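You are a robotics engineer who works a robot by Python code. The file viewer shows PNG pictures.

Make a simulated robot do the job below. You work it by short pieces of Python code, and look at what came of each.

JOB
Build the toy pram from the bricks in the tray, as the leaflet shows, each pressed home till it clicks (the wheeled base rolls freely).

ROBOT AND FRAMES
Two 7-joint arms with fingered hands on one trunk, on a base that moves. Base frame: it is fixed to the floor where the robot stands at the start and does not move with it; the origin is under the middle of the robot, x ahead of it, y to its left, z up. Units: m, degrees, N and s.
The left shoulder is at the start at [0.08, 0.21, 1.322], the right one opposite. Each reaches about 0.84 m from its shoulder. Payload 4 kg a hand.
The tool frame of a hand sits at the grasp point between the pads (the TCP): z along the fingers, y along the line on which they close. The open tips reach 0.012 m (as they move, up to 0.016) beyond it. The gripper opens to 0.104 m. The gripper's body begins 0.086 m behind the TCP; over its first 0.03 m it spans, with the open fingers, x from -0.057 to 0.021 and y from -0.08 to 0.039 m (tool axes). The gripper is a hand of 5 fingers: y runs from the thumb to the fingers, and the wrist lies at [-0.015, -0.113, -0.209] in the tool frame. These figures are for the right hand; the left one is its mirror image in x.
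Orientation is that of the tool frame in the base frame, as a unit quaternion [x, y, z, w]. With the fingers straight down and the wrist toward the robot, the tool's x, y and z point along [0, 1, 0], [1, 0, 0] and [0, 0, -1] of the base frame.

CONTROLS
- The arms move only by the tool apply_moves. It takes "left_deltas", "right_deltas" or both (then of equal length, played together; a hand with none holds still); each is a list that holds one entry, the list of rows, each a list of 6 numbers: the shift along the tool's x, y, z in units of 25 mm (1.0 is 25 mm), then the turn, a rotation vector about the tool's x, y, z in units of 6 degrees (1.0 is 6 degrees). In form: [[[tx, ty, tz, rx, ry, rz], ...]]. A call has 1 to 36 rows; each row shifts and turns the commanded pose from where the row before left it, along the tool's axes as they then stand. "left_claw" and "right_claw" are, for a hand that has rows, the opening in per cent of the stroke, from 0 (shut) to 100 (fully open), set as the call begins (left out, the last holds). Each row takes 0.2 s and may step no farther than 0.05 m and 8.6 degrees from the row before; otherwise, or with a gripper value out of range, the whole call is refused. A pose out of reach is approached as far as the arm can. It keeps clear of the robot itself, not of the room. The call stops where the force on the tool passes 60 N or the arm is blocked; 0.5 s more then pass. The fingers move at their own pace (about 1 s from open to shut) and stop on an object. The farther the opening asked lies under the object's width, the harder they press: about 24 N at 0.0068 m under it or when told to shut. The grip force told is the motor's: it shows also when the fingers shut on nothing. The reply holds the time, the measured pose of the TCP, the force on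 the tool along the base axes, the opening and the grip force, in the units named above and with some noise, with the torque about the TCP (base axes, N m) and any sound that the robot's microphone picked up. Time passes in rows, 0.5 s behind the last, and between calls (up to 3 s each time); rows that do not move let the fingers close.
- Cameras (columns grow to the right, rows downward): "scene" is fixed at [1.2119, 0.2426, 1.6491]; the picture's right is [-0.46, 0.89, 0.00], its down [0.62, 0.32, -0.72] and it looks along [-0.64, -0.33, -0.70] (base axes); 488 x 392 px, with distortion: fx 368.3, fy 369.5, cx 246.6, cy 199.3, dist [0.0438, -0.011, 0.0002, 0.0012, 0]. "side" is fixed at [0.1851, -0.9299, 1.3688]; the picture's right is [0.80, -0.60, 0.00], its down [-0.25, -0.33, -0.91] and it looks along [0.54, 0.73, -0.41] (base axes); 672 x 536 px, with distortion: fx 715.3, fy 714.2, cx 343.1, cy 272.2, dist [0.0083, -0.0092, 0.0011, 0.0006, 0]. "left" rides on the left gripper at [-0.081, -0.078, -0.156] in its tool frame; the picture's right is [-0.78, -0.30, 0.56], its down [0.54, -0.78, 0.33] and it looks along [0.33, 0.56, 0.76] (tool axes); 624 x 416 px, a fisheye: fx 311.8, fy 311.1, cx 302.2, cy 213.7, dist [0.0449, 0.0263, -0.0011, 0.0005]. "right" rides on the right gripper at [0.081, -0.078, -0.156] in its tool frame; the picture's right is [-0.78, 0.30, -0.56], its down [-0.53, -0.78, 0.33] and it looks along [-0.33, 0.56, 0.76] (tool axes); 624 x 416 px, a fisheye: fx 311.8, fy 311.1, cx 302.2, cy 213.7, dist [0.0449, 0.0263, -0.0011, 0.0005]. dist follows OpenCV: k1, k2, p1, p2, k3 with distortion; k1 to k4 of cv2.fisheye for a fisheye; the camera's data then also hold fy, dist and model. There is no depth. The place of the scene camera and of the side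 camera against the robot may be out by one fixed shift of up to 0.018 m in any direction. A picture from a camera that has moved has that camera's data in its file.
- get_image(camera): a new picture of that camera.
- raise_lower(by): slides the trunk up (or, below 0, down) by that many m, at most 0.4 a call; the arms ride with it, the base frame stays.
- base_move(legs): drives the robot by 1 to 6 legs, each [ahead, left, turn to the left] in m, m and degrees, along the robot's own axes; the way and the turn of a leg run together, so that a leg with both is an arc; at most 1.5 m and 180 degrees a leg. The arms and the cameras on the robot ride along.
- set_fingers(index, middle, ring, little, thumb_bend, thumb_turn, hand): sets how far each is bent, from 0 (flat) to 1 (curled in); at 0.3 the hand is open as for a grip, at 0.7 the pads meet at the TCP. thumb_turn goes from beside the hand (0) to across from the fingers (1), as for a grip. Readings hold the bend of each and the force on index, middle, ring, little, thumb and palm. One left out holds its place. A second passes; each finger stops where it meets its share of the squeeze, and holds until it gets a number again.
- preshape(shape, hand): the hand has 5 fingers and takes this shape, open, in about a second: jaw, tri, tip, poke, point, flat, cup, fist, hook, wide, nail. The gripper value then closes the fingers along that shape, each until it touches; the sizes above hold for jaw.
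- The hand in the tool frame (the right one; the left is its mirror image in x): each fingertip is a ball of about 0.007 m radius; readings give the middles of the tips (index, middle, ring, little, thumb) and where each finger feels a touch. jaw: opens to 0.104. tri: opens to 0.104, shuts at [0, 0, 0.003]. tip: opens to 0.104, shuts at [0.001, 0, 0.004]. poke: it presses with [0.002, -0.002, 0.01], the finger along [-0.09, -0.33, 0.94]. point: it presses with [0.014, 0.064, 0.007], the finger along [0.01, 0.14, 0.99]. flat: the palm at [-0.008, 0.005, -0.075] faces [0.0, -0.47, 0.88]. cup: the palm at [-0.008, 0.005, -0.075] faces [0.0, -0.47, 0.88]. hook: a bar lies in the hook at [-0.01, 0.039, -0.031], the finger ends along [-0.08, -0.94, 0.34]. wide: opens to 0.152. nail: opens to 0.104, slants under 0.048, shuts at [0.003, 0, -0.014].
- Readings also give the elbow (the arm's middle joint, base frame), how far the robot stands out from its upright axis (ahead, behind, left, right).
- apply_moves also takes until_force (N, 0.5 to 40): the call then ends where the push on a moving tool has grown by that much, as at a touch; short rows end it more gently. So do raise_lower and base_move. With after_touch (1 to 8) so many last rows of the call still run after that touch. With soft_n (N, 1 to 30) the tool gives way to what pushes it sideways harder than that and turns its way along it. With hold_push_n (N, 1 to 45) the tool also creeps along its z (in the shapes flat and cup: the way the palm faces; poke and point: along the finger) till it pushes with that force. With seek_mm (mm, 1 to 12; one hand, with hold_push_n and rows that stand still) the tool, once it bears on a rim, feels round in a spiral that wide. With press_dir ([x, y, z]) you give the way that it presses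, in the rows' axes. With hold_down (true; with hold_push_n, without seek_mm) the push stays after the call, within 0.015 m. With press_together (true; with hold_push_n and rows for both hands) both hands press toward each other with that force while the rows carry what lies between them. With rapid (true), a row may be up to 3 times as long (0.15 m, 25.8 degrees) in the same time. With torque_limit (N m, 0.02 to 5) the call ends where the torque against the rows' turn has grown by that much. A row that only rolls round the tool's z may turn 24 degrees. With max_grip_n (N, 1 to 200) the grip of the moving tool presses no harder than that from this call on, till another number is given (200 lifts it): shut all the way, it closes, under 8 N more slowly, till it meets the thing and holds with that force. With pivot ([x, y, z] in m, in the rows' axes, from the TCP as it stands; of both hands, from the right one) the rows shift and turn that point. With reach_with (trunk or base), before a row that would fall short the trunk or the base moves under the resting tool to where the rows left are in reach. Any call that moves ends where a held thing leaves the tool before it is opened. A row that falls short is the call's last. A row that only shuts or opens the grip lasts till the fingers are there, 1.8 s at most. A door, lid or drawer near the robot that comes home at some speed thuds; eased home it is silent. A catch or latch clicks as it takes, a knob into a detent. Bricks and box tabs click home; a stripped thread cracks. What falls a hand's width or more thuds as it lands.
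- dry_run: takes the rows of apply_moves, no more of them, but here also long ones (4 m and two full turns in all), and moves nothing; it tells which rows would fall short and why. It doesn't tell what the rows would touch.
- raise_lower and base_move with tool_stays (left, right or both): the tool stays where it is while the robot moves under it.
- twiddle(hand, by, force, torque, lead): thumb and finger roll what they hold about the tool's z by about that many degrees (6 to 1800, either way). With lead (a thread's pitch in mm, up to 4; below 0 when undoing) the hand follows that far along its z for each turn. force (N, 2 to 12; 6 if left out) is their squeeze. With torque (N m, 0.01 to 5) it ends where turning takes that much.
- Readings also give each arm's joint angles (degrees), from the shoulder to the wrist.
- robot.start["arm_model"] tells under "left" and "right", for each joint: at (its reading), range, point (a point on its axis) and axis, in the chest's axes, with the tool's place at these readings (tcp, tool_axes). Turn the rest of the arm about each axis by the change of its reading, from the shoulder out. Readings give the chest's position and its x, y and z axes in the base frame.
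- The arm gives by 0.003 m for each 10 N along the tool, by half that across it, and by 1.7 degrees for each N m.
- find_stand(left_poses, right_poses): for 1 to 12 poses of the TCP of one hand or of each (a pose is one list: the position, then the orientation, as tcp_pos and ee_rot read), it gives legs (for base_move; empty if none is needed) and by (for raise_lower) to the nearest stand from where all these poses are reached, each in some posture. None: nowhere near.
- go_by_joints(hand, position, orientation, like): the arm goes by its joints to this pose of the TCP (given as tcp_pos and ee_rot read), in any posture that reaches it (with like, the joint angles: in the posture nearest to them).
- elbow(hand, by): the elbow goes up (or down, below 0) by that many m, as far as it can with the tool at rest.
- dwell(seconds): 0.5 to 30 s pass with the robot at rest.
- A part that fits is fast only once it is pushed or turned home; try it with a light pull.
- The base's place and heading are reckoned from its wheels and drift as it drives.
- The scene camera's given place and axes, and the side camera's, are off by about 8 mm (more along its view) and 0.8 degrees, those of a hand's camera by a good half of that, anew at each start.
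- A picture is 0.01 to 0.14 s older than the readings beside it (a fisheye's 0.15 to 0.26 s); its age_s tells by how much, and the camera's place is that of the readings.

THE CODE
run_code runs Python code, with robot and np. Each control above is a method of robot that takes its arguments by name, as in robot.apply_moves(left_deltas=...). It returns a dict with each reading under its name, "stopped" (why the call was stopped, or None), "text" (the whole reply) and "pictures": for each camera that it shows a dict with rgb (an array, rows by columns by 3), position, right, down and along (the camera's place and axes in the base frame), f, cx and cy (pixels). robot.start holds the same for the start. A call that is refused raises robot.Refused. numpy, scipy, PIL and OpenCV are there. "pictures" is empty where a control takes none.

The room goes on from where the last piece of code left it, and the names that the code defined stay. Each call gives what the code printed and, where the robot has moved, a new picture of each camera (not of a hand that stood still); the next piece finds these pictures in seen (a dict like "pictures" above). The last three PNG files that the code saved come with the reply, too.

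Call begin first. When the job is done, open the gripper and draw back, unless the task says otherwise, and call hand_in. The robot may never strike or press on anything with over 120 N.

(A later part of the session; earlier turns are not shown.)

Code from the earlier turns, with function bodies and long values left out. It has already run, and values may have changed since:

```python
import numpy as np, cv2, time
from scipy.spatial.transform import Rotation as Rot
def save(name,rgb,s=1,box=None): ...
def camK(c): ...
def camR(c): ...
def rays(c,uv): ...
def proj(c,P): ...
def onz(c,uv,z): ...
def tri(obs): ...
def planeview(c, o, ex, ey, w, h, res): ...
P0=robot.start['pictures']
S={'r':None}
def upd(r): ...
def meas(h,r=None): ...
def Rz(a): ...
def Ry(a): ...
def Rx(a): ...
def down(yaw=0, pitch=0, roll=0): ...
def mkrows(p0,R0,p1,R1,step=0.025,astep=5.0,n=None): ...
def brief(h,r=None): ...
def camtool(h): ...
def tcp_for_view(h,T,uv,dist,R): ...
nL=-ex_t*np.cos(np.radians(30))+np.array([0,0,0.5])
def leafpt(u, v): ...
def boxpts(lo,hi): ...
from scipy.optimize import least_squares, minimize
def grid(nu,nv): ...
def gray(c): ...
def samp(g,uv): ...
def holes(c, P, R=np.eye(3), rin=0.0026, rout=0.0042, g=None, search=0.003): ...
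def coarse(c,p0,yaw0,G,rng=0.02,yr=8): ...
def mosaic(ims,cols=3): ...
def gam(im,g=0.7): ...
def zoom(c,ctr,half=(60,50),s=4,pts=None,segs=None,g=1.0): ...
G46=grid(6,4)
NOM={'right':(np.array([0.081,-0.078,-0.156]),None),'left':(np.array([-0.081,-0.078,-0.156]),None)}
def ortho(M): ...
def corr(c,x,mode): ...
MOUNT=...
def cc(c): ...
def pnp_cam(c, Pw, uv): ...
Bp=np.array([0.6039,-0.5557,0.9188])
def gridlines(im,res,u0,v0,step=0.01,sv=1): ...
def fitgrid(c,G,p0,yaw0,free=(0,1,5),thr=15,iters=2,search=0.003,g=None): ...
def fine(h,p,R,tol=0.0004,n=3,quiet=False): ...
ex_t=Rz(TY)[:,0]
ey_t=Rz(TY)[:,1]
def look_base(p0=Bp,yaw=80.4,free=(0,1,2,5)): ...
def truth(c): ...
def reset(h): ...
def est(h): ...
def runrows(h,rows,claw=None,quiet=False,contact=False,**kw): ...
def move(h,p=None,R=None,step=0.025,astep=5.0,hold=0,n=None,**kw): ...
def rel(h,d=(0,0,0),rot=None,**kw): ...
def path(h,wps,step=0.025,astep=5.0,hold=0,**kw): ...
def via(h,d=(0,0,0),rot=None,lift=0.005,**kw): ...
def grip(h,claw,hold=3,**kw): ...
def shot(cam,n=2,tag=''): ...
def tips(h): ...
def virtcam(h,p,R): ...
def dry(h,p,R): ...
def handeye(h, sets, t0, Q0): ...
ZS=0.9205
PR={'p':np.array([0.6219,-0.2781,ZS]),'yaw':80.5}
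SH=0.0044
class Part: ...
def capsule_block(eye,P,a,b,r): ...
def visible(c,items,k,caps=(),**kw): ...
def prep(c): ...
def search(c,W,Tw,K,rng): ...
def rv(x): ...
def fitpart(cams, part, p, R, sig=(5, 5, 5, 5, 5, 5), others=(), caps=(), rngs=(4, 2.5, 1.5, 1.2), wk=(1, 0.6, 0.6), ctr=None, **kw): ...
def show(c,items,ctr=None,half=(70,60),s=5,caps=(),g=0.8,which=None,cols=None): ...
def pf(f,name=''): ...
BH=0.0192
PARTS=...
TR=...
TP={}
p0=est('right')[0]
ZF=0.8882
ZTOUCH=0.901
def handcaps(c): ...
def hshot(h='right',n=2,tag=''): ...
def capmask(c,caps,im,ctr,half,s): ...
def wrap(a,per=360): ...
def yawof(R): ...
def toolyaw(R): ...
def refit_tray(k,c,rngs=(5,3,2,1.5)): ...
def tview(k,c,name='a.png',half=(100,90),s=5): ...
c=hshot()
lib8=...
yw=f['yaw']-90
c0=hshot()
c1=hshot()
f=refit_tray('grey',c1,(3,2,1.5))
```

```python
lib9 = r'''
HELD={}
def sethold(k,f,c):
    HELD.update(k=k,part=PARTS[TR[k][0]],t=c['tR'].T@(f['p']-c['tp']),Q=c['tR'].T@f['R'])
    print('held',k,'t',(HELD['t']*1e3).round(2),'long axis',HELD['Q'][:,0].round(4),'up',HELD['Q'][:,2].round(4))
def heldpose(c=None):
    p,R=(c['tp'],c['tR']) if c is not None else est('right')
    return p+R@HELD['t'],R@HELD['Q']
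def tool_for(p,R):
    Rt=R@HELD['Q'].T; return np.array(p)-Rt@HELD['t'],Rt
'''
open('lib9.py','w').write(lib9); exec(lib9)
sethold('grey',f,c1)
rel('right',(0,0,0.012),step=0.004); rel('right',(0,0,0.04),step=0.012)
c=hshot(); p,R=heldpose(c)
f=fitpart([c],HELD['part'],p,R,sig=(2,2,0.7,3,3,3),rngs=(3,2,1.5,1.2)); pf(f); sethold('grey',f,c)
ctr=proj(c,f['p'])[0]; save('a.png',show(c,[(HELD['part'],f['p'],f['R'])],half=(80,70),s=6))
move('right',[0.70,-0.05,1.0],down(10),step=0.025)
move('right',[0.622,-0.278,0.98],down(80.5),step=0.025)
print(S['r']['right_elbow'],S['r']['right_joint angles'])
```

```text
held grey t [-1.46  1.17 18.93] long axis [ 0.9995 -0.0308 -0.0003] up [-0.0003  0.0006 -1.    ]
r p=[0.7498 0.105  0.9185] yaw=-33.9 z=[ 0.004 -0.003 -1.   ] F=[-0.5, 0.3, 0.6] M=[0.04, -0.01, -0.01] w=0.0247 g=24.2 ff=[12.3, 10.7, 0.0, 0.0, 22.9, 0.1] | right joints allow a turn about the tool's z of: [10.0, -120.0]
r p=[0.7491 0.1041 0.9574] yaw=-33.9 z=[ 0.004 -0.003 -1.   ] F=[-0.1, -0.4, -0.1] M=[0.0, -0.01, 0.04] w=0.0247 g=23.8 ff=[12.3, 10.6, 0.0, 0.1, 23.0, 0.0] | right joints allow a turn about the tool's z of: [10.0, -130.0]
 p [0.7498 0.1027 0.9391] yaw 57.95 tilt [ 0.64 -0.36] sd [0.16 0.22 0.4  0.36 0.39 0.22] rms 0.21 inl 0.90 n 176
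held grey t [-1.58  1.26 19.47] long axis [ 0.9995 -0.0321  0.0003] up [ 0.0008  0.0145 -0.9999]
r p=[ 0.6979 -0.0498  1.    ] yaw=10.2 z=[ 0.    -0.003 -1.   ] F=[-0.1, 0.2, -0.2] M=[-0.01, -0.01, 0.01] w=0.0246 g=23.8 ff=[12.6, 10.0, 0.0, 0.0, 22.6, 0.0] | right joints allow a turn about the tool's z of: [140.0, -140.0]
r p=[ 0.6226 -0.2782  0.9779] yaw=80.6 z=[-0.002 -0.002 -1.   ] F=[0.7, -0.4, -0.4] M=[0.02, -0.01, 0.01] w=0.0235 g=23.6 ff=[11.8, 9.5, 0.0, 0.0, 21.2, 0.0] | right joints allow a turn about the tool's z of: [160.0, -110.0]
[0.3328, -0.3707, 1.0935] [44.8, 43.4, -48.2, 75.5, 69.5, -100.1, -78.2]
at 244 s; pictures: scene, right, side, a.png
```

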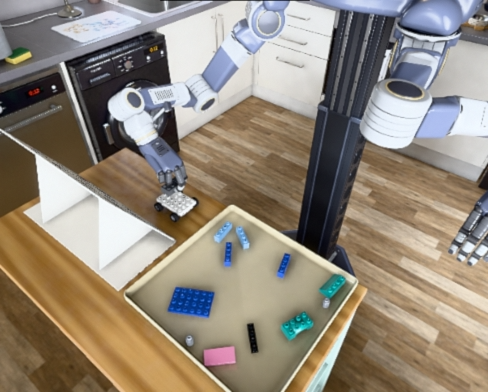

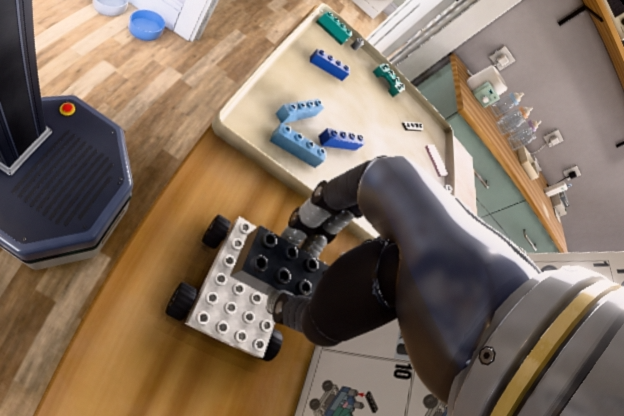

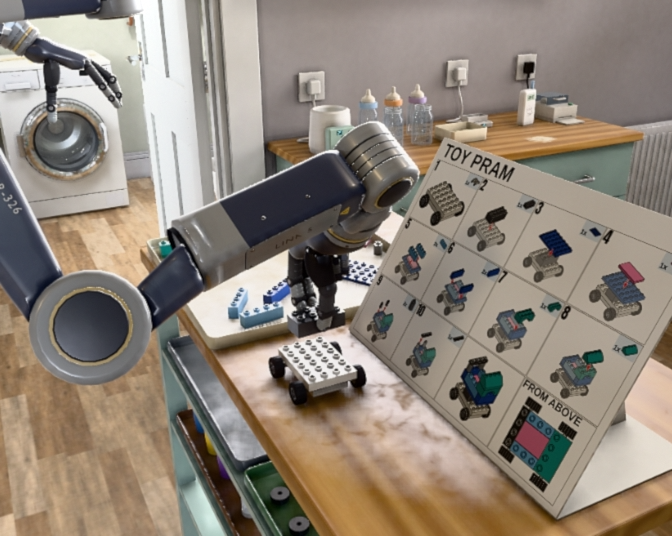

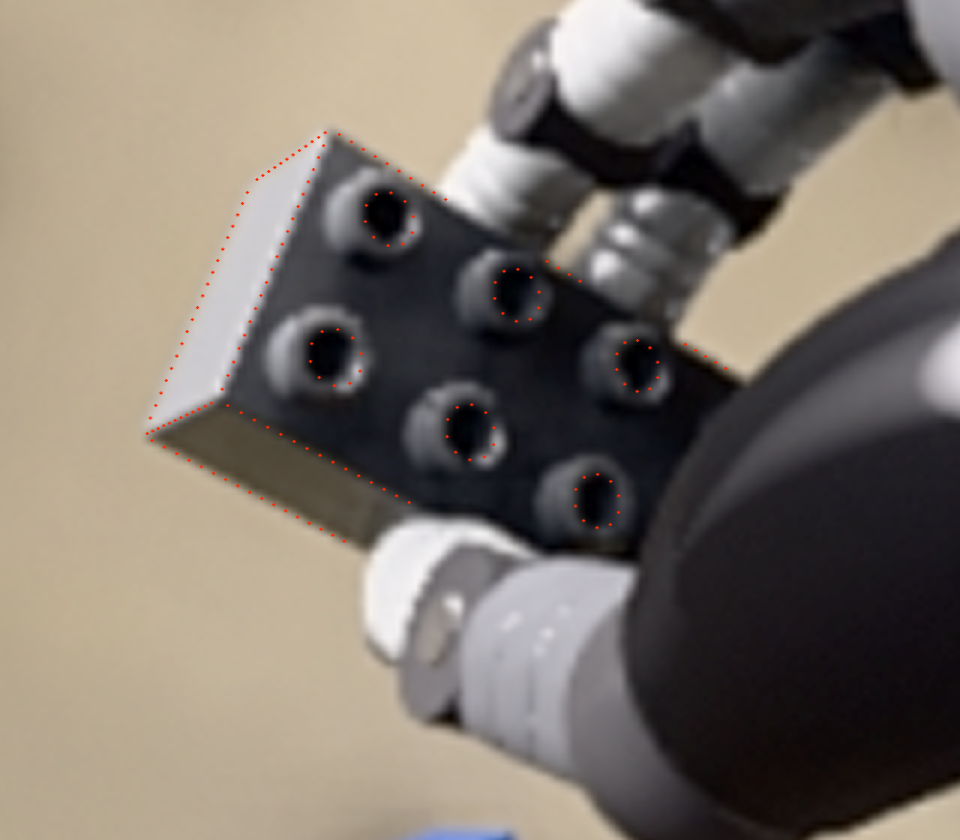

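```python
lib10 = r'''
AM=robot.start['arm_model']
def fk(h,q,r=None):
    r=r or S['r']; m=AM[h]; C=np.array(r['chest axes']); cp=np.array(r['chest position'])
    # chest axes are given as columns or rows; pick the reading that matches the heading
    hd=r['robot x, y, heading'][2]
    if abs(wrap(yawof(C)-hd))>abs(wrap(yawof(C.T)-hd)): C=C.T
    R=np.eye(3); t=np.zeros(3); pts=[]
    for i in range(7):
        pt=np.array(m['point'][i]); ax=np.array(m['axis'][i]); pts.append(R@pt+t)
        Ri=Rot.from_rotvec(ax/np.linalg.norm(ax)*np.radians(q[i]-m['at'][i])).as_matrix()
        t=t+R@(pt-Ri@pt); R=R@Ri
    T=np.array(m['tool_axes']).T
    return cp+C@(R@np.array(m['tcp'])+t), C@R@T, np.array(pts)@C.T+cp
def ik(h,p,R,q0,w=0.0005):
    lo,hi=np.array(AM[h]['range']).T
    def f(q):
        a,b,_=fk(h,q); return np.r_[(a-p)*100,Rot.from_matrix(b@R.T).as_rotvec()*20,w*(q-q0)]
    o=least_squares(f,np.clip(q0,lo+1.1,hi-1.1),bounds=(lo+1,hi-1)); return o.x,np.linalg.norm(o.fun[:6])
'''
open('lib10.py','w').write(lib10); exec(lib10)
for h in ('left','right'):
    a,b,pts=fk(h,S['r'][h+'_joint angles']); print(a,meas(h)[0],np.degrees(Rot.from_matrix(b@meas(h)[1].T).as_rotvec()),pts[3],S['r'][h+'_elbow'])
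RL=down(-99.5,35)
pL=PR['p']+0.10*ey_t+[0,0,0.05]
print(pL)
for j3 in (-20,0,20,40,60):
    q,e=ik('left',pL,RL,np.array([10,40,j3,80,-50,-60,60.]))
    print(q.round(0),round(e,3),fk('left',q)[2][[3,5]].round(3).tolist())
```

```text
[0.5961 0.4212 1.1219] [0.5999 0.42   1.1214] [-0.0126  0.0023 -0.0647] [0.6006 0.221  1.338 ] [0.6002, 0.2202, 1.3391]
[ 0.6192 -0.2773  0.981 ] [ 0.6226 -0.2782  0.9779] [-0.0808 -0.1268 -0.132 ] [ 0.3306 -0.3708  1.0957] [0.3328, -0.3707, 1.0935]
[ 0.6386 -0.1795  0.9705]
[-16.  29.   1.  62.  70. -76. -84.] 0.0 [[0.417, 0.154, 1.051], [0.689, 0.028, 1.077]]
[-23.  30.  12.  62.  65. -79. -85.] 0.0 [[0.409, 0.137, 1.052], [0.689, 0.028, 1.077]]
[-30.  31.  24.  62.  59. -82. -87.] 0.0 [[0.402, 0.117, 1.056], [0.689, 0.028, 1.077]]
[-42.  86. 146.  84. -38. -94. 171.] 13.172 [[0.476, -0.032, 1.316], [0.605, 0.075, 1.067]]
[-42.  86. 146.  84. -38. -94. 171.] 13.172 [[0.476, -0.032, 1.316], [0.605, 0.075, 1.067]]
at 244 s; pictures: none, as the robot has not moved
```

```python
LPARK=(np.array([0.62,0.40,1.10]),down(-45,35))
q,e=ik('left',*LPARK,np.array([35,35,0,95,50,-70,-60.])); print(q.round(0),e,fk('left',q)[2][[3,5]].round(3))
upd(robot.preshape(shape='poke',hand='left'))
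r=upd(robot.go_by_joints(hand='left',position=LPARK[0].tolist(),orientation=Rot.from_matrix(LPARK[1]).as_quat().tolist(),like=q.round(1).tolist()))
reset('left'); brief('left'); print(r['left_elbow'],r['left_joint angles'],r['left_fingertips'])
print(dry('left',[0.66,-0.05,1.05],RL))
```

```text
[  72.   30.    1.   87.   80. -114.  -68.] 7.581104506660462e-05 [[0.364 0.33  1.053]
 [0.48  0.561 1.206]]
Traceback (most recent call last):
  File "code35", line 5, in <module>
    r=upd(robot.go_by_joints(hand='left',position=LPARK[0].tolist(),orientation=Rot.from_matrix(LPARK[1]).as_quat().tolist(),like=q.round(1).tolist()))
          ~~~~~~~~~~~~~~~~~~^^^^^^^^^^^^^^^^^^^^^^^^^^^^^^^^^^^^^^^^^^^^^^^^^^^^^^^^^^^^^^^^^^^^^^^^^^^^^^^^^^^^^^^^^^^^^^^^^^^^^^^^^^^^^^^^^^^^^^^^^^
Refused: it found no way there; nothing moved
at 245 s; pictures: scene, left, side
```

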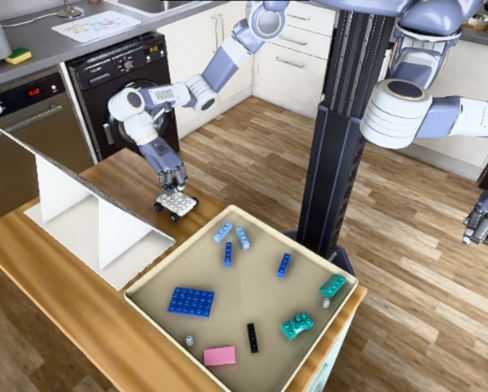

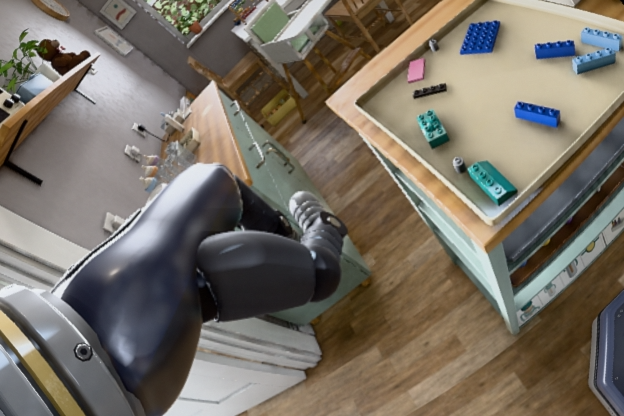

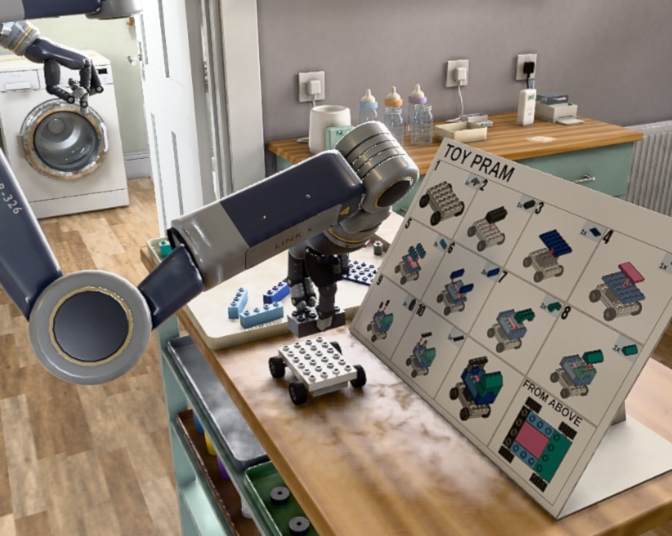

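```python
for LPARK in [(np.array([0.76,0.40,1.12]),down(-10,45)),(np.array([0.78,0.33,1.12]),down(-15,45))]:
    q,e=ik('left',*LPARK,np.array([35,35,0,95,20,-70,-20.])); print(q.round(0),e,fk('left',q)[2][[3,5]].round(3))
    print(dry('left',*LPARK))
LPARK=(np.array([0.76,0.40,1.12]),down(-10,45))
q,e=ik('left',*LPARK,np.array([35,35,0,95,20,-70,-20.]))
try:
    r=upd(robot.go_by_joints(hand='left',position=LPARK[0].tolist(),orientation=Rot.from_matrix(LPARK[1]).as_quat().tolist(),like=q.round(1).tolist()))
    reset('left'); brief('left'); print(r['left_elbow'],r['left_joint angles'],r['left_fingertips'])
except robot.Refused as ex: print('refused',ex)
```

```text
[ 45.  20.  13.  98.  63. -67. -56.] 9.393588923260216e-05 [[0.372 0.257 1.034]
 [0.538 0.454 1.188]]
every row is in reach
[ 40.  17.   7. 101.  61. -63. -53.] 9.51171994596028e-05 [[0.363 0.245 1.03 ]
 [0.563 0.404 1.188]]
every row is in reach
l p=[0.7603 0.3993 1.1185] yaw=-9.9 z=[ 0.694 -0.122 -0.71 ] F=[0.5, 0.0, 0.0] M=[-0.02, -0.01, -0.04] w=0.0002 g=0.0 ff=[0.0, 0.1, 0.0, 0.0, 0.1, 0.0]
[0.5448, 0.1575, 1.15] [1.5, 55.4, 89.4, 98.3, 26.7, -98.6, -85.9] [[-0.0032, -0.0001, 0.0033], [0.0082, -0.0041, -0.0473], [0.024, -0.0072, -0.0552], [0.037, -0.0084, -0.0608], [-0.0062, -0.0022, -0.0408]]
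at 248 s; pictures: scene, left, side
```

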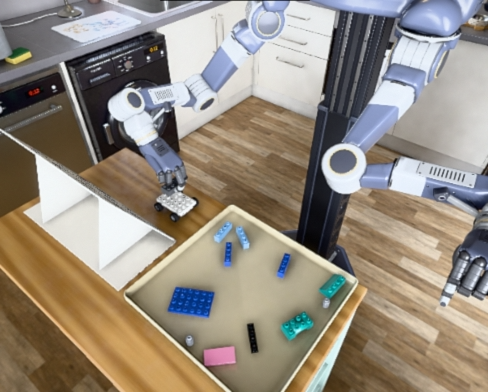

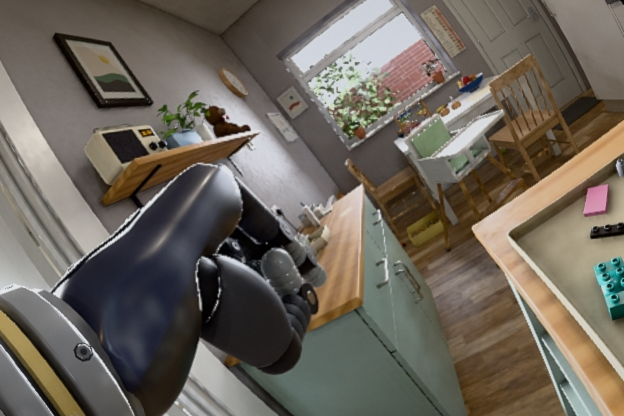

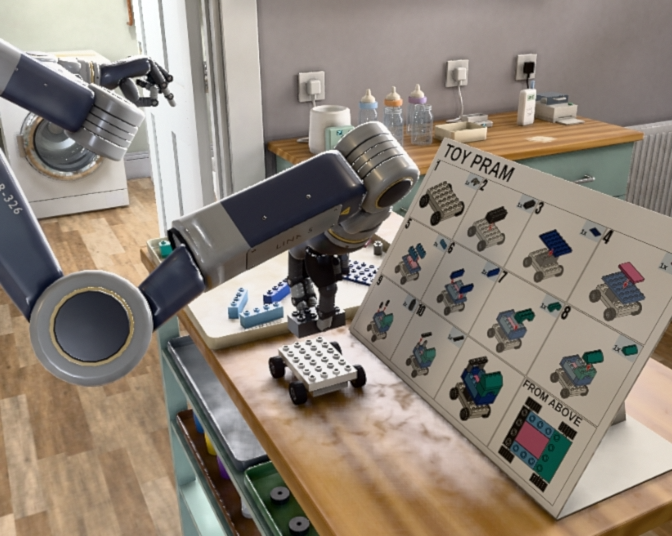

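```python
r=upd(robot.elbow(hand='left',by=-0.12)); brief('left'); print(r['left_elbow'],r['left_joint angles'])
print(dry('left',[0.68,0.0,1.08],down(-85,35)))
```

```text
l p=[0.7599 0.3993 1.1188] yaw=-9.8 z=[ 0.696 -0.122 -0.707] F=[-0.2, 0.3, -0.7] M=[0.0, 0.0, -0.01] w=0.0002 g=0.1 ff=[0.0, 0.0, 0.0, 0.1, 0.0, 0.0]
[0.3878, 0.2412, 1.0365] [33.6, 21.2, 27.6, 98.1, 59.9, -71.5, -58.3]
every row is in reach
at 250 s; pictures: scene, side
```

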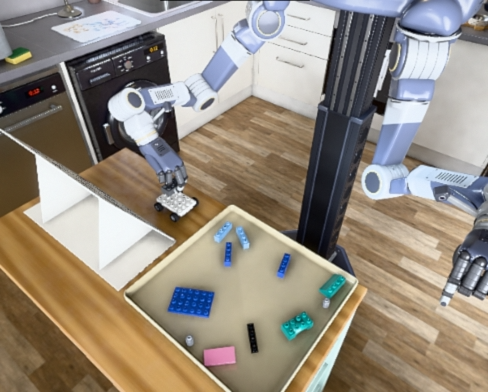

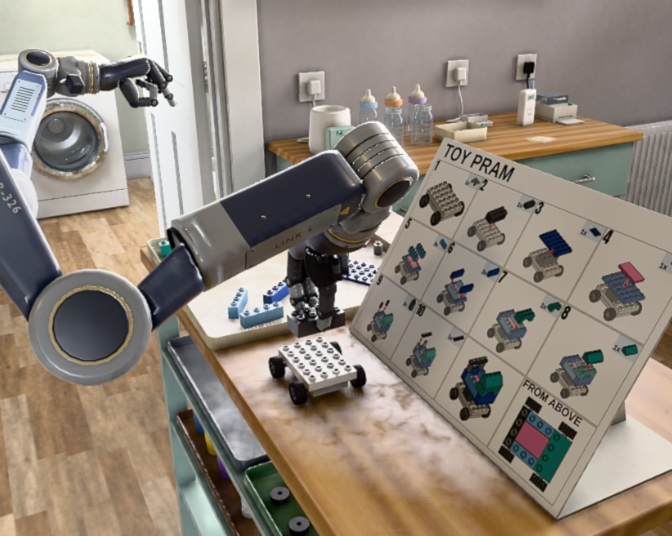

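```python
LB=np.array([0.7007,-0.4413,0.885])
pokeL=boxpts([-0.023,-0.055,-0.129],[0.058,0.041,0.01])
def tab(p): p=np.array(p); return np.c_[p.reshape(-1,3)@ex_t,p.reshape(-1,3)@ey_t,p.reshape(-1,3)[:,2]].round(3)
T=PR['p']+[0,0,0.015]
for yaw,pitch,uv,dist in [(-85,35,(400,230),0.24),(-85,35,(400,270),0.24),(-80,40,(420,270),0.24),(-99,35,(370,260),0.25)]:
    Rr=down(yaw,pitch); p=tcp_for_view('left',T,uv,dist,Rr); vc=virtcam('left',p,Rr)
    pts=p+pokeL@Rr.T
    print(yaw,pitch,'tcp',tab(p),'cam',tab(vc['position']),'leaf %.3f'%((pts-LB)@nL).min(),'minz %.3f'%pts[:,2].min(),'elev',np.degrees(np.arcsin((vc['position']-T)[2]/dist)).round(0))
print(tab(T))
```

```text
-85 35 tcp [[ 0.701 -0.107  0.977]] cam [[0.583 0.02  1.06 ]] leaf 0.039 minz 0.938 elev 31.0
-85 35 tcp [[ 0.69  -0.127  0.997]] cam [[ 0.573 -0.     1.08 ]] leaf 0.059 minz 0.958 elev 37.0
-80 40 tcp [[ 0.697 -0.118  1.002]] cam [[0.567 0.005 1.071]] leaf 0.056 minz 0.959 elev 34.0
-99 35 tcp [[ 0.682 -0.12   0.986]] cam [[0.598 0.032 1.069]] leaf 0.050 minz 0.947 elev 32.0
[[ 0.66  -0.17   0.936]]
at 250 s; pictures: none, as the robot has not moved
```

```python
Rr=down(-88,35); p=tcp_for_view('left',T,(410,215),0.272,Rr); pts=p+pokeL@Rr.T
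print(tab(p),tab(virtcam('left',p,Rr)['position']),((pts-LB)@nL).min(),pts[:,2].min(),tab(pts)[:,1].min())
LOBS=(p,Rr); LMID=(p+0.12*ey_t+[0,0,0.07],Rr)
reset('left')
move('left',*LMID); print(S['r']['left_elbow'],S['r']['left_joint angles'])
move('left',*LOBS,step=0.015); print(S['r']['left_elbow'],S['r']['left_joint angles'])
cl=shot('left',3); save('a.png',zoom(cl,proj(cl,T)[0]+[0,-20],(110,100),5))
```

```text
[[ 0.708 -0.077  0.989]] [[0.597 0.056 1.072]] 0.03613923174163681 0.949519658859469 -0.12
l p=[ 0.7048 -0.075   1.0596] yaw=-88.3 z=[ 0.016 -0.572 -0.82 ] F=[0.1, -1.0, 0.4] M=[-0.02, 0.03, 0.02] w=0.0002 g=0.0 ff=[0.1, 0.0, 0.1, 0.0, 0.0, 0.0] | left joints allow a turn about the tool's z of: [120.0, -270.0]
[0.4383, 0.1884, 1.0572] [0.5, 31.1, -1.0, 77.2, 69.7, -84.7, -69.0]
l p=[ 0.6855 -0.1934  0.9887] yaw=-88.3 z=[ 0.016 -0.572 -0.82 ] F=[-0.3, -0.8, 0.7] M=[0.03, 0.0, 0.01] w=0.0002 g=0.0 ff=[0.1, 0.1, 0.0, 0.0, 0.0, 0.0] | left joints allow a turn about the tool's z of: [110.0, -230.0]
[0.4268, 0.1573, 1.0539] [-13.6, 30.9, -4.3, 63.4, 69.9, -64.0, -76.0]
at 258 s; pictures: scene, left, side, a.png
```

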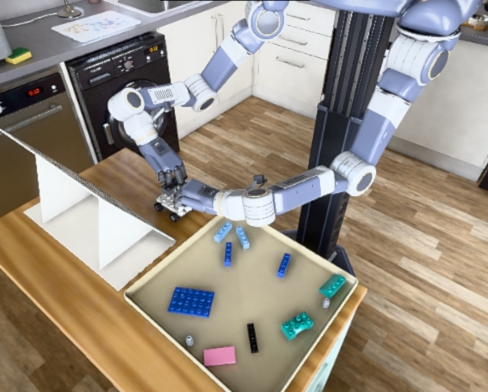

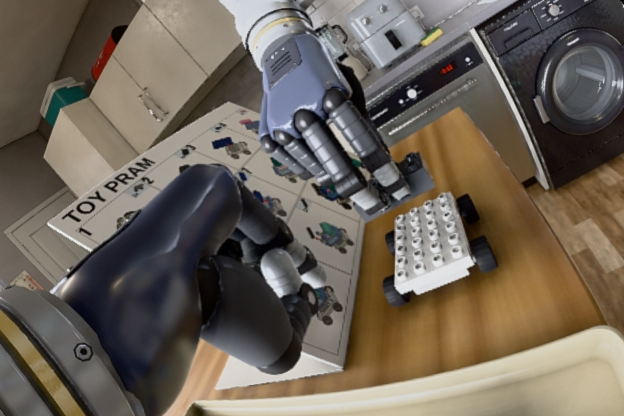

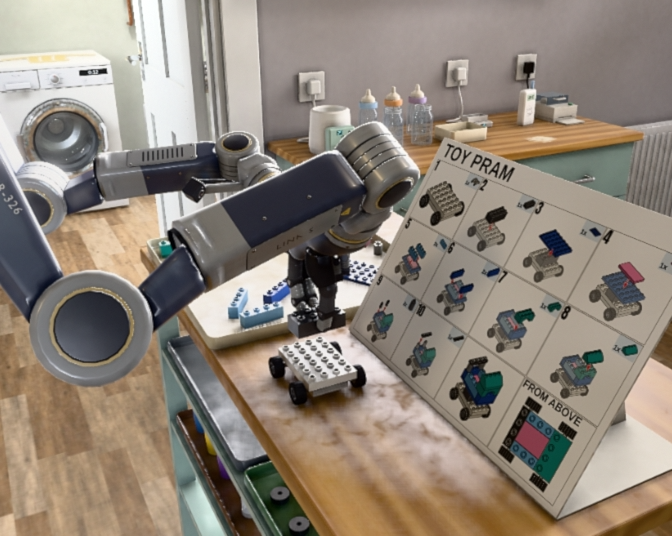

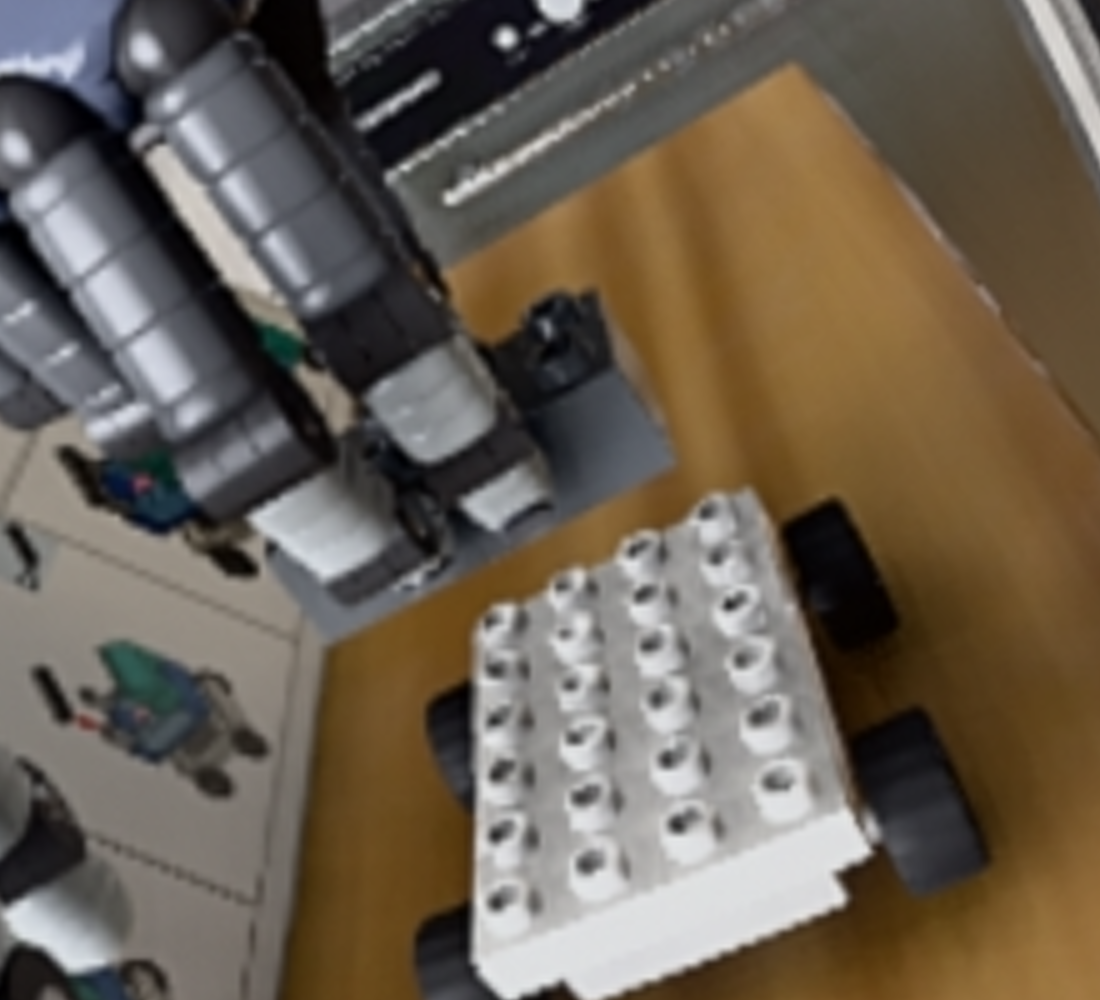

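```python
Ql=ortho(camtool('left')[1]); MOUNT['left']=(NOM['left'][0],Ql)
CAL3=[]
for yaw,pitch,roll,uv,dist in [(-88,35,0,(410,228),0.278),(-100,15,0,(370,130),0.29),(-70,20,0,(450,170),0.28),(-45,15,0,(480,200),0.27),(-25,25,0,(520,260),0.27),(-70,35,15,(450,240),0.29),(-80,25,-15,(400,190),0.29)]:
    Rr=down(yaw,pitch,roll); p=tcp_for_view('left',PR['p'],uv,dist,Rr); pts=p+pokeL@Rr.T
    cl_=((pts-LB)@nL).min(); bm=tab(pts)[:,1].min(); t=dry('left',p,Rr); vc=virtcam('left',p,Rr)
    print(yaw,tab(p),tab(vc['position']),'leaf %.3f bmin %.3f minz %.3f'%(cl_,bm,pts[:,2].min()),t[:60])
    if cl_<0.02 or bm<-0.122 or tab(p)[0,1]>0.1 or tab(p)[0,1]<-0.085 or pts[:,2].min()<0.925 or not t.startswith('every') or tab(vc['position'])[0,1]<-0.09: print('  skip'); continue
    move('left',p,Rr,step=0.02,quiet=True)
    for k in range(2): via('left',quiet=True)
    c=shot('left',2,'cal'); s,p_,yw=coarse(c,PR['p'],PR['yaw'],G46,rng=0.012,yr=1.5)
    ff=fitgrid(c,G46,p_,yw,(0,1,2,5),thr=25); c['fit']=ff; CAL3.append(c)
    print('   ',ff['x'],ff['n'],round(ff['rms'],2),S['r']['left_elbow'])
move('left',*LOBS,step=0.02)
save('a.png',mosaic([zoom(c,proj(c,c['fit']['p'])[0],(70,65),3,c['fit']['uv'][c['fit']['ok']]) for c in CAL3],4))
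```

```text
-88 [[ 0.701 -0.079  0.985]] [[0.591 0.055 1.068]] leaf 0.040 bmin -0.122 minz 0.945 every row is in reach
    [ 0.6207 -0.2734  0.9163  0.      0.     79.8874] 21 0.27 [0.4197, 0.1616, 1.0497]
-100 [[ 0.738 -0.045  0.95 ]] [[0.658 0.071 1.08 ]] leaf -0.010 bmin -0.087 minz 0.926 every row is in reach
  skip
-70 [[ 0.721 -0.045  0.988]] [[0.588 0.025 1.108]] leaf 0.027 bmin -0.093 minz 0.960 every row is in reach
    [ 0.6193 -0.2726  0.9184  0.      0.     79.8983] 21 0.26 [0.4148, 0.1634, 1.0477]
-45 [[ 0.699 -0.049  1.008]] [[ 0.557 -0.048  1.138]] leaf 0.057 bmin -0.092 minz 0.984 every row is in reach
    [ 0.6163 -0.2739  0.918   0.      0.     79.9773] 17 0.18 [0.3846, 0.1508, 1.0399]
-25 [[ 0.684 -0.05   1.036]] [[ 0.531 -0.091  1.144]] leaf 0.098 bmin -0.083 minz 1.004 every row is in reach
  skip
-70 [[ 0.66  -0.071  1.029]] [[ 0.488 -0.01   1.091]] leaf 0.117 bmin -0.118 minz 0.985 every row is in reach
    [ 0.6194 -0.2737  0.9158  0.      0.     80.1834] 23 0.21 [0.3297, 0.2026, 1.0236]
-80 [[ 0.716 -0.054  0.961]] [[0.632 0.068 1.083]] leaf 0.018 bmin -0.099 minz 0.915 every row is in reach
  skip
l p=[ 0.686  -0.1933  0.9881] yaw=-88.0 z=[ 0.017 -0.574 -0.819] F=[0.1, 0.1, -0.6] M=[0.01, 0.01, -0.02] w=0.0002 g=0.1 ff=[0.1, 0.0, 0.0, 0.0, 0.0, 0.1] | left joints allow a turn about the tool's z of: [100.0, -230.0]
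at 277 s; pictures: scene, side, a.png
```

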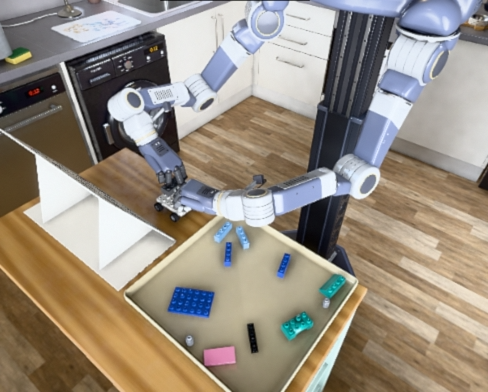

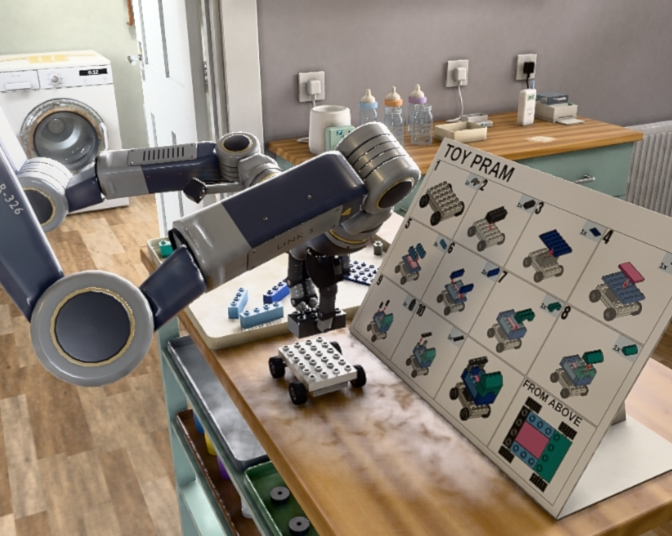

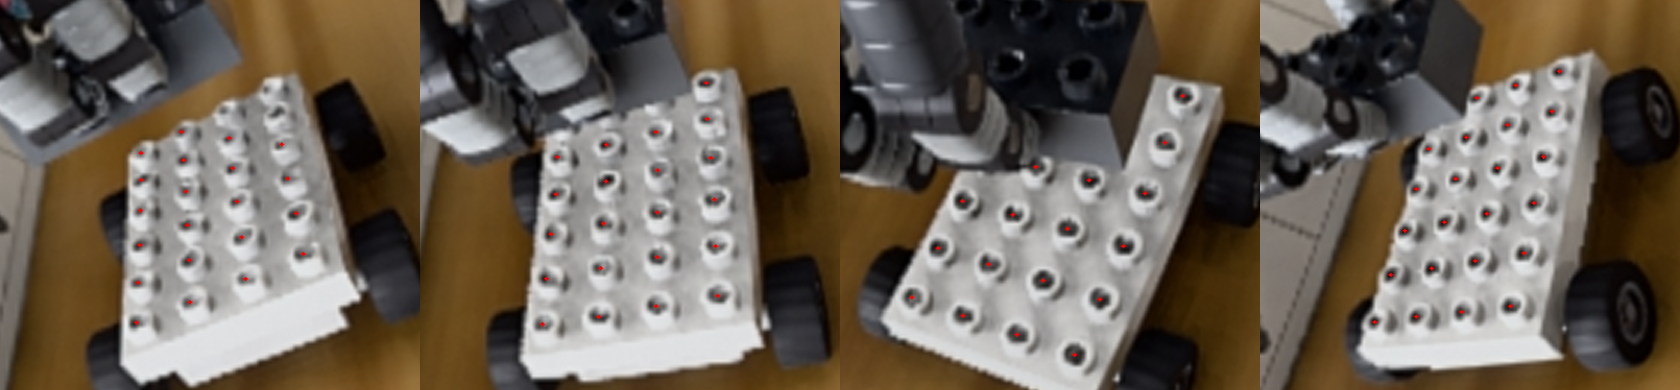

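```python
def handeye_fixed(views,t0,Q0,Pw):
    nv=len(views)
    def res(x):
        t=t0+x[:3]*1e-3; Q=rv(x[3:6])@Q0; out=[]
        for i,c in enumerate(views):
            e=x[6+6*i:12+6*i]; tR=rv(e[3:])@c['tR']; tp=c['tp']+e[:3]*1e-3
            d=dict(c); d['position']=tp+tR@t; d['right'],d['down'],d['along']=Q@tR.T; ok=c['fit']['ok']
            out+=[(proj(d,Pw[ok])-c['fit']['uv'][ok]).ravel()/0.25,e[:3]/0.6,e[3:]/0.1]
        return np.concatenate(out+[x[:3]/3,x[3:6]/0.4])
    o=least_squares(res,np.zeros(6+6*nv)); x=o.x
    print(x[:6],np.sqrt(np.diag(np.linalg.inv(o.jac.T@o.jac)))[:6]); print(x[6:].reshape(-1,6).round(2))
    return t0+x[:3]*1e-3,rv(x[3:6])@Q0
MOUNT['left']=handeye_fixed(CAL3,NOM['left'][0],Ql,G46@Rz(80.5).T+PR['p'])
lib11 = r'''
class Asm:
    def __init__(s,items): s.items=list(items); s.h=0.0
    def samples(s,eye,**kw):
        out=[]
        for i,(pt,p,R) in enumerate(s.items):
            if getattr(pt,'ghost',False): continue
            P,T,K,ID=pt.samples(R.T@(eye-p),**kw); out.append((P@R.T+p,T@R.T,K,ID+1000*i))
        return tuple(np.concatenate([o[j] for o in out]) for j in range(4))
    def blocks(s,eye,P):
        out=np.zeros(len(P),bool)
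        for pt,p,R in s.items: out|=pt.blocks(R.T@(eye-p),(P-p)@R)
        return out
class Wheels:
    ghost=True
    def blocks(s,eye,P):
        out=np.zeros(len(P),bool); d=eye-P
        for t in np.arange(0.001,0.045,0.0015):
            q=P+d/np.linalg.norm(d,axis=1)[:,None]*t
            out|=(np.hypot(abs(q[:,0])-0.033,q[:,2]+0.0181)<0.0138)&(abs(abs(q[:,1])-0.04)<0.0068)
        return out
# pram frame: origin in the middle of the chassis' top face, x along its length
PRAM=Asm([(PARTS['base'],np.array([0,0,-0.0096]),np.eye(3)),(Wheels(),np.zeros(3),np.eye(3))])
def recam(c,f,p,R):
    # camera moved so that the body fitted at f appears at (p,R)
    D=R@f['R'].T; d=dict(c); d['position']=p+D@(c['position']-f['p']); d['right'],d['down'],d['along']=camR(c)@D.T
    if 'tp' in c: d['tp']=p+D@(c['tp']-f['p']); d['tR']=D@c['tR']
    d['caps']=[(p+D@(a-f['p']),p+D@(b-f['p']),r) for a,b,r in c.get('caps',[])]
    return d
'''
open('lib11.py','w').write(lib11); exec(lib11)
PP=[PR['p']-[0,0,SH],Rz(80.5)]
cs=shot('side',6)
# side camera: fit to the studs of the base and to tray bricks
s,p_,yw=coarse(cs,PR['p'],80.5,G46,rng=0.025,yr=1.5); print(s,p_,yw)
uv,sc_=holes(cs,G46@Rz(yw).T+p_); ok=sc_>20; print(ok.sum())
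def camfit(c,Pw,uv,sp=0.012,sr=0.015):
    def mk(x):
        d=dict(c); d['position']=c['position']+x[:3]
        d['right'],d['down'],d['along']=Rot.from_rotvec(x[3:]).as_matrix()@ortho(camR(c)); return d
    o=least_squares(lambda x:np.r_[(proj(mk(x),Pw)-uv).ravel()/0.3,x[:3]/sp,x[3:]/sr],np.zeros(6),x_scale=[1e-3]*3+[1e-2]*3,loss='soft_l1')
    print(o.x[:3]*1e3,np.degrees(o.x[3:]),np.sqrt(np.mean(o.fun[:-6]**2))*0.3); return mk(o.x)
Pw=np.r_[(G46@Rz(80.5).T+PR['p'])[ok],Bp+[0.0006,-0.0005,0.0017]+G46@Rz(80.5).T]
c0=dict(P0['side']); s,p_,yw=coarse(c0,Bp+[0,0,0.0017],80.5,G46,rng=0.025,yr=1.5); print(s,p_,yw)
uv0,sc0=holes(c0,G46@Rz(yw).T+p_)
cs2=camfit(cs,Pw[np.r_[np.ones(ok.sum(),bool),sc0>20]],np.r_[uv[ok],uv0[sc0>20]])
items=[(PRAM,PP[0],PP[1])]+[(PARTS[TR[k][0]],TP[k]['p'],TP[k]['R']) for k in ('lightA','lightB','blueB','blueA','slope','arch')]
save('a.png',show(cs2,items,(270,320),(120,100),5))
```

```text
[-0.6732  7.1171 -1.0025  0.4244  0.21    0.1872] [0.5527 0.5132 0.5023 0.0998 0.1046 0.0916]
[[-0.01  0.18 -0.02 -0.03  0.    0.06]
 [-0.57  0.19 -0.46  0.03  0.04  0.04]
 [ 0.4  -0.1   0.19 -0.02  0.02  0.04]
 [ 0.3  -0.25  0.5   0.06 -0.04 -0.08]]
39.219303 [ 0.5999 -0.3021  0.9205] 82.0
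17
54.119873 [ 0.5889 -0.5807  0.9205] 80.5
[-13.8094  36.4704   5.7533] [-0.1176 -2.2861  0.4596] 0.638453111772725
at 277 s; pictures: a.png
```

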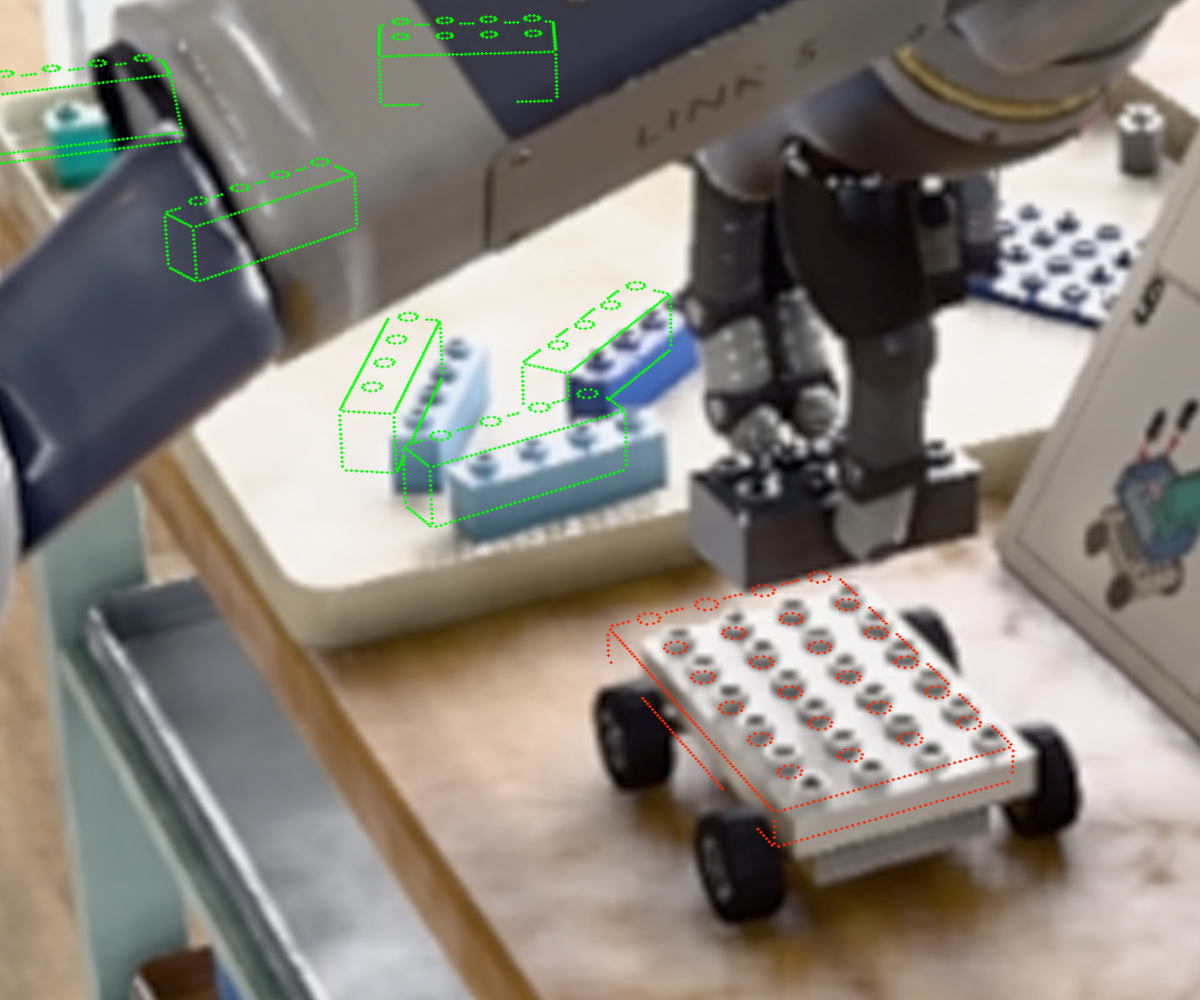

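```python
zp=lambda x,y:(150+(x+0.5)/5-0.5,220+(y+0.5)/5-0.5)
Rb=Rz(80.5); Bp2=np.array([0.6045,-0.5562,ZS])
cor=np.array([[0.04,0.024,0],[0.04,-0.024,0],[-0.04,-0.024,0],[-0.04,0.024,0]])
uvA=[zp(680,638),zp(847,592),zp(990,738),zp(812,782)]
zq=lambda x,y:(390+(x+0.5)/6-0.5,430+(y+0.5)/6-0.5)
uvB=[zq(213,215),zq(455,128),zq(768,424),zq(511,527)]
lb=TP['lightB']; lbs=PARTS['b14'].studs@lb['R'].T+lb['p']
Pw=np.r_[cor@Rb.T+PR['p'],cor@Rb.T+Bp2,lbs[[0,3]],[TP['roundB']['p']+[0,0,BH+SH]]]
cs2=camfit(cs,Pw,np.array(uvA+uvB+[zp(483,462),zp(630,420),zp(1140,112)]))
c0=dict(cs2); c0['rgb']=P0['side']['rgb']
uv,s1_=holes(cs2,G46@Rb.T+PR['p']); uv0,s0_=holes(c0,G46@Rb.T+Bp2)
cs2=camfit(cs,np.r_[(G46@Rb.T+PR['p'])[s1_>20],(G46@Rb.T+Bp2)[s0_>20],Pw[-3:]],np.r_[uv[s1_>20],uv0[s0_>20],[zp(483,462),zp(630,420),zp(1140,112)]])
SIDE={k:cs2[k] for k in ('position','right','down','along')}
save('a.png',show(cs2,items,(270,320),(120,100),5))
```

```text
[ 5.2743 12.5665  7.3543] [-0.5208 -0.0814 -0.6757] 0.34123497957018073
[ 2.9536 15.0367  4.6671] [-0.5947 -0.2585 -0.2876] 0.2579262146052692
at 277 s; pictures: a.png
```

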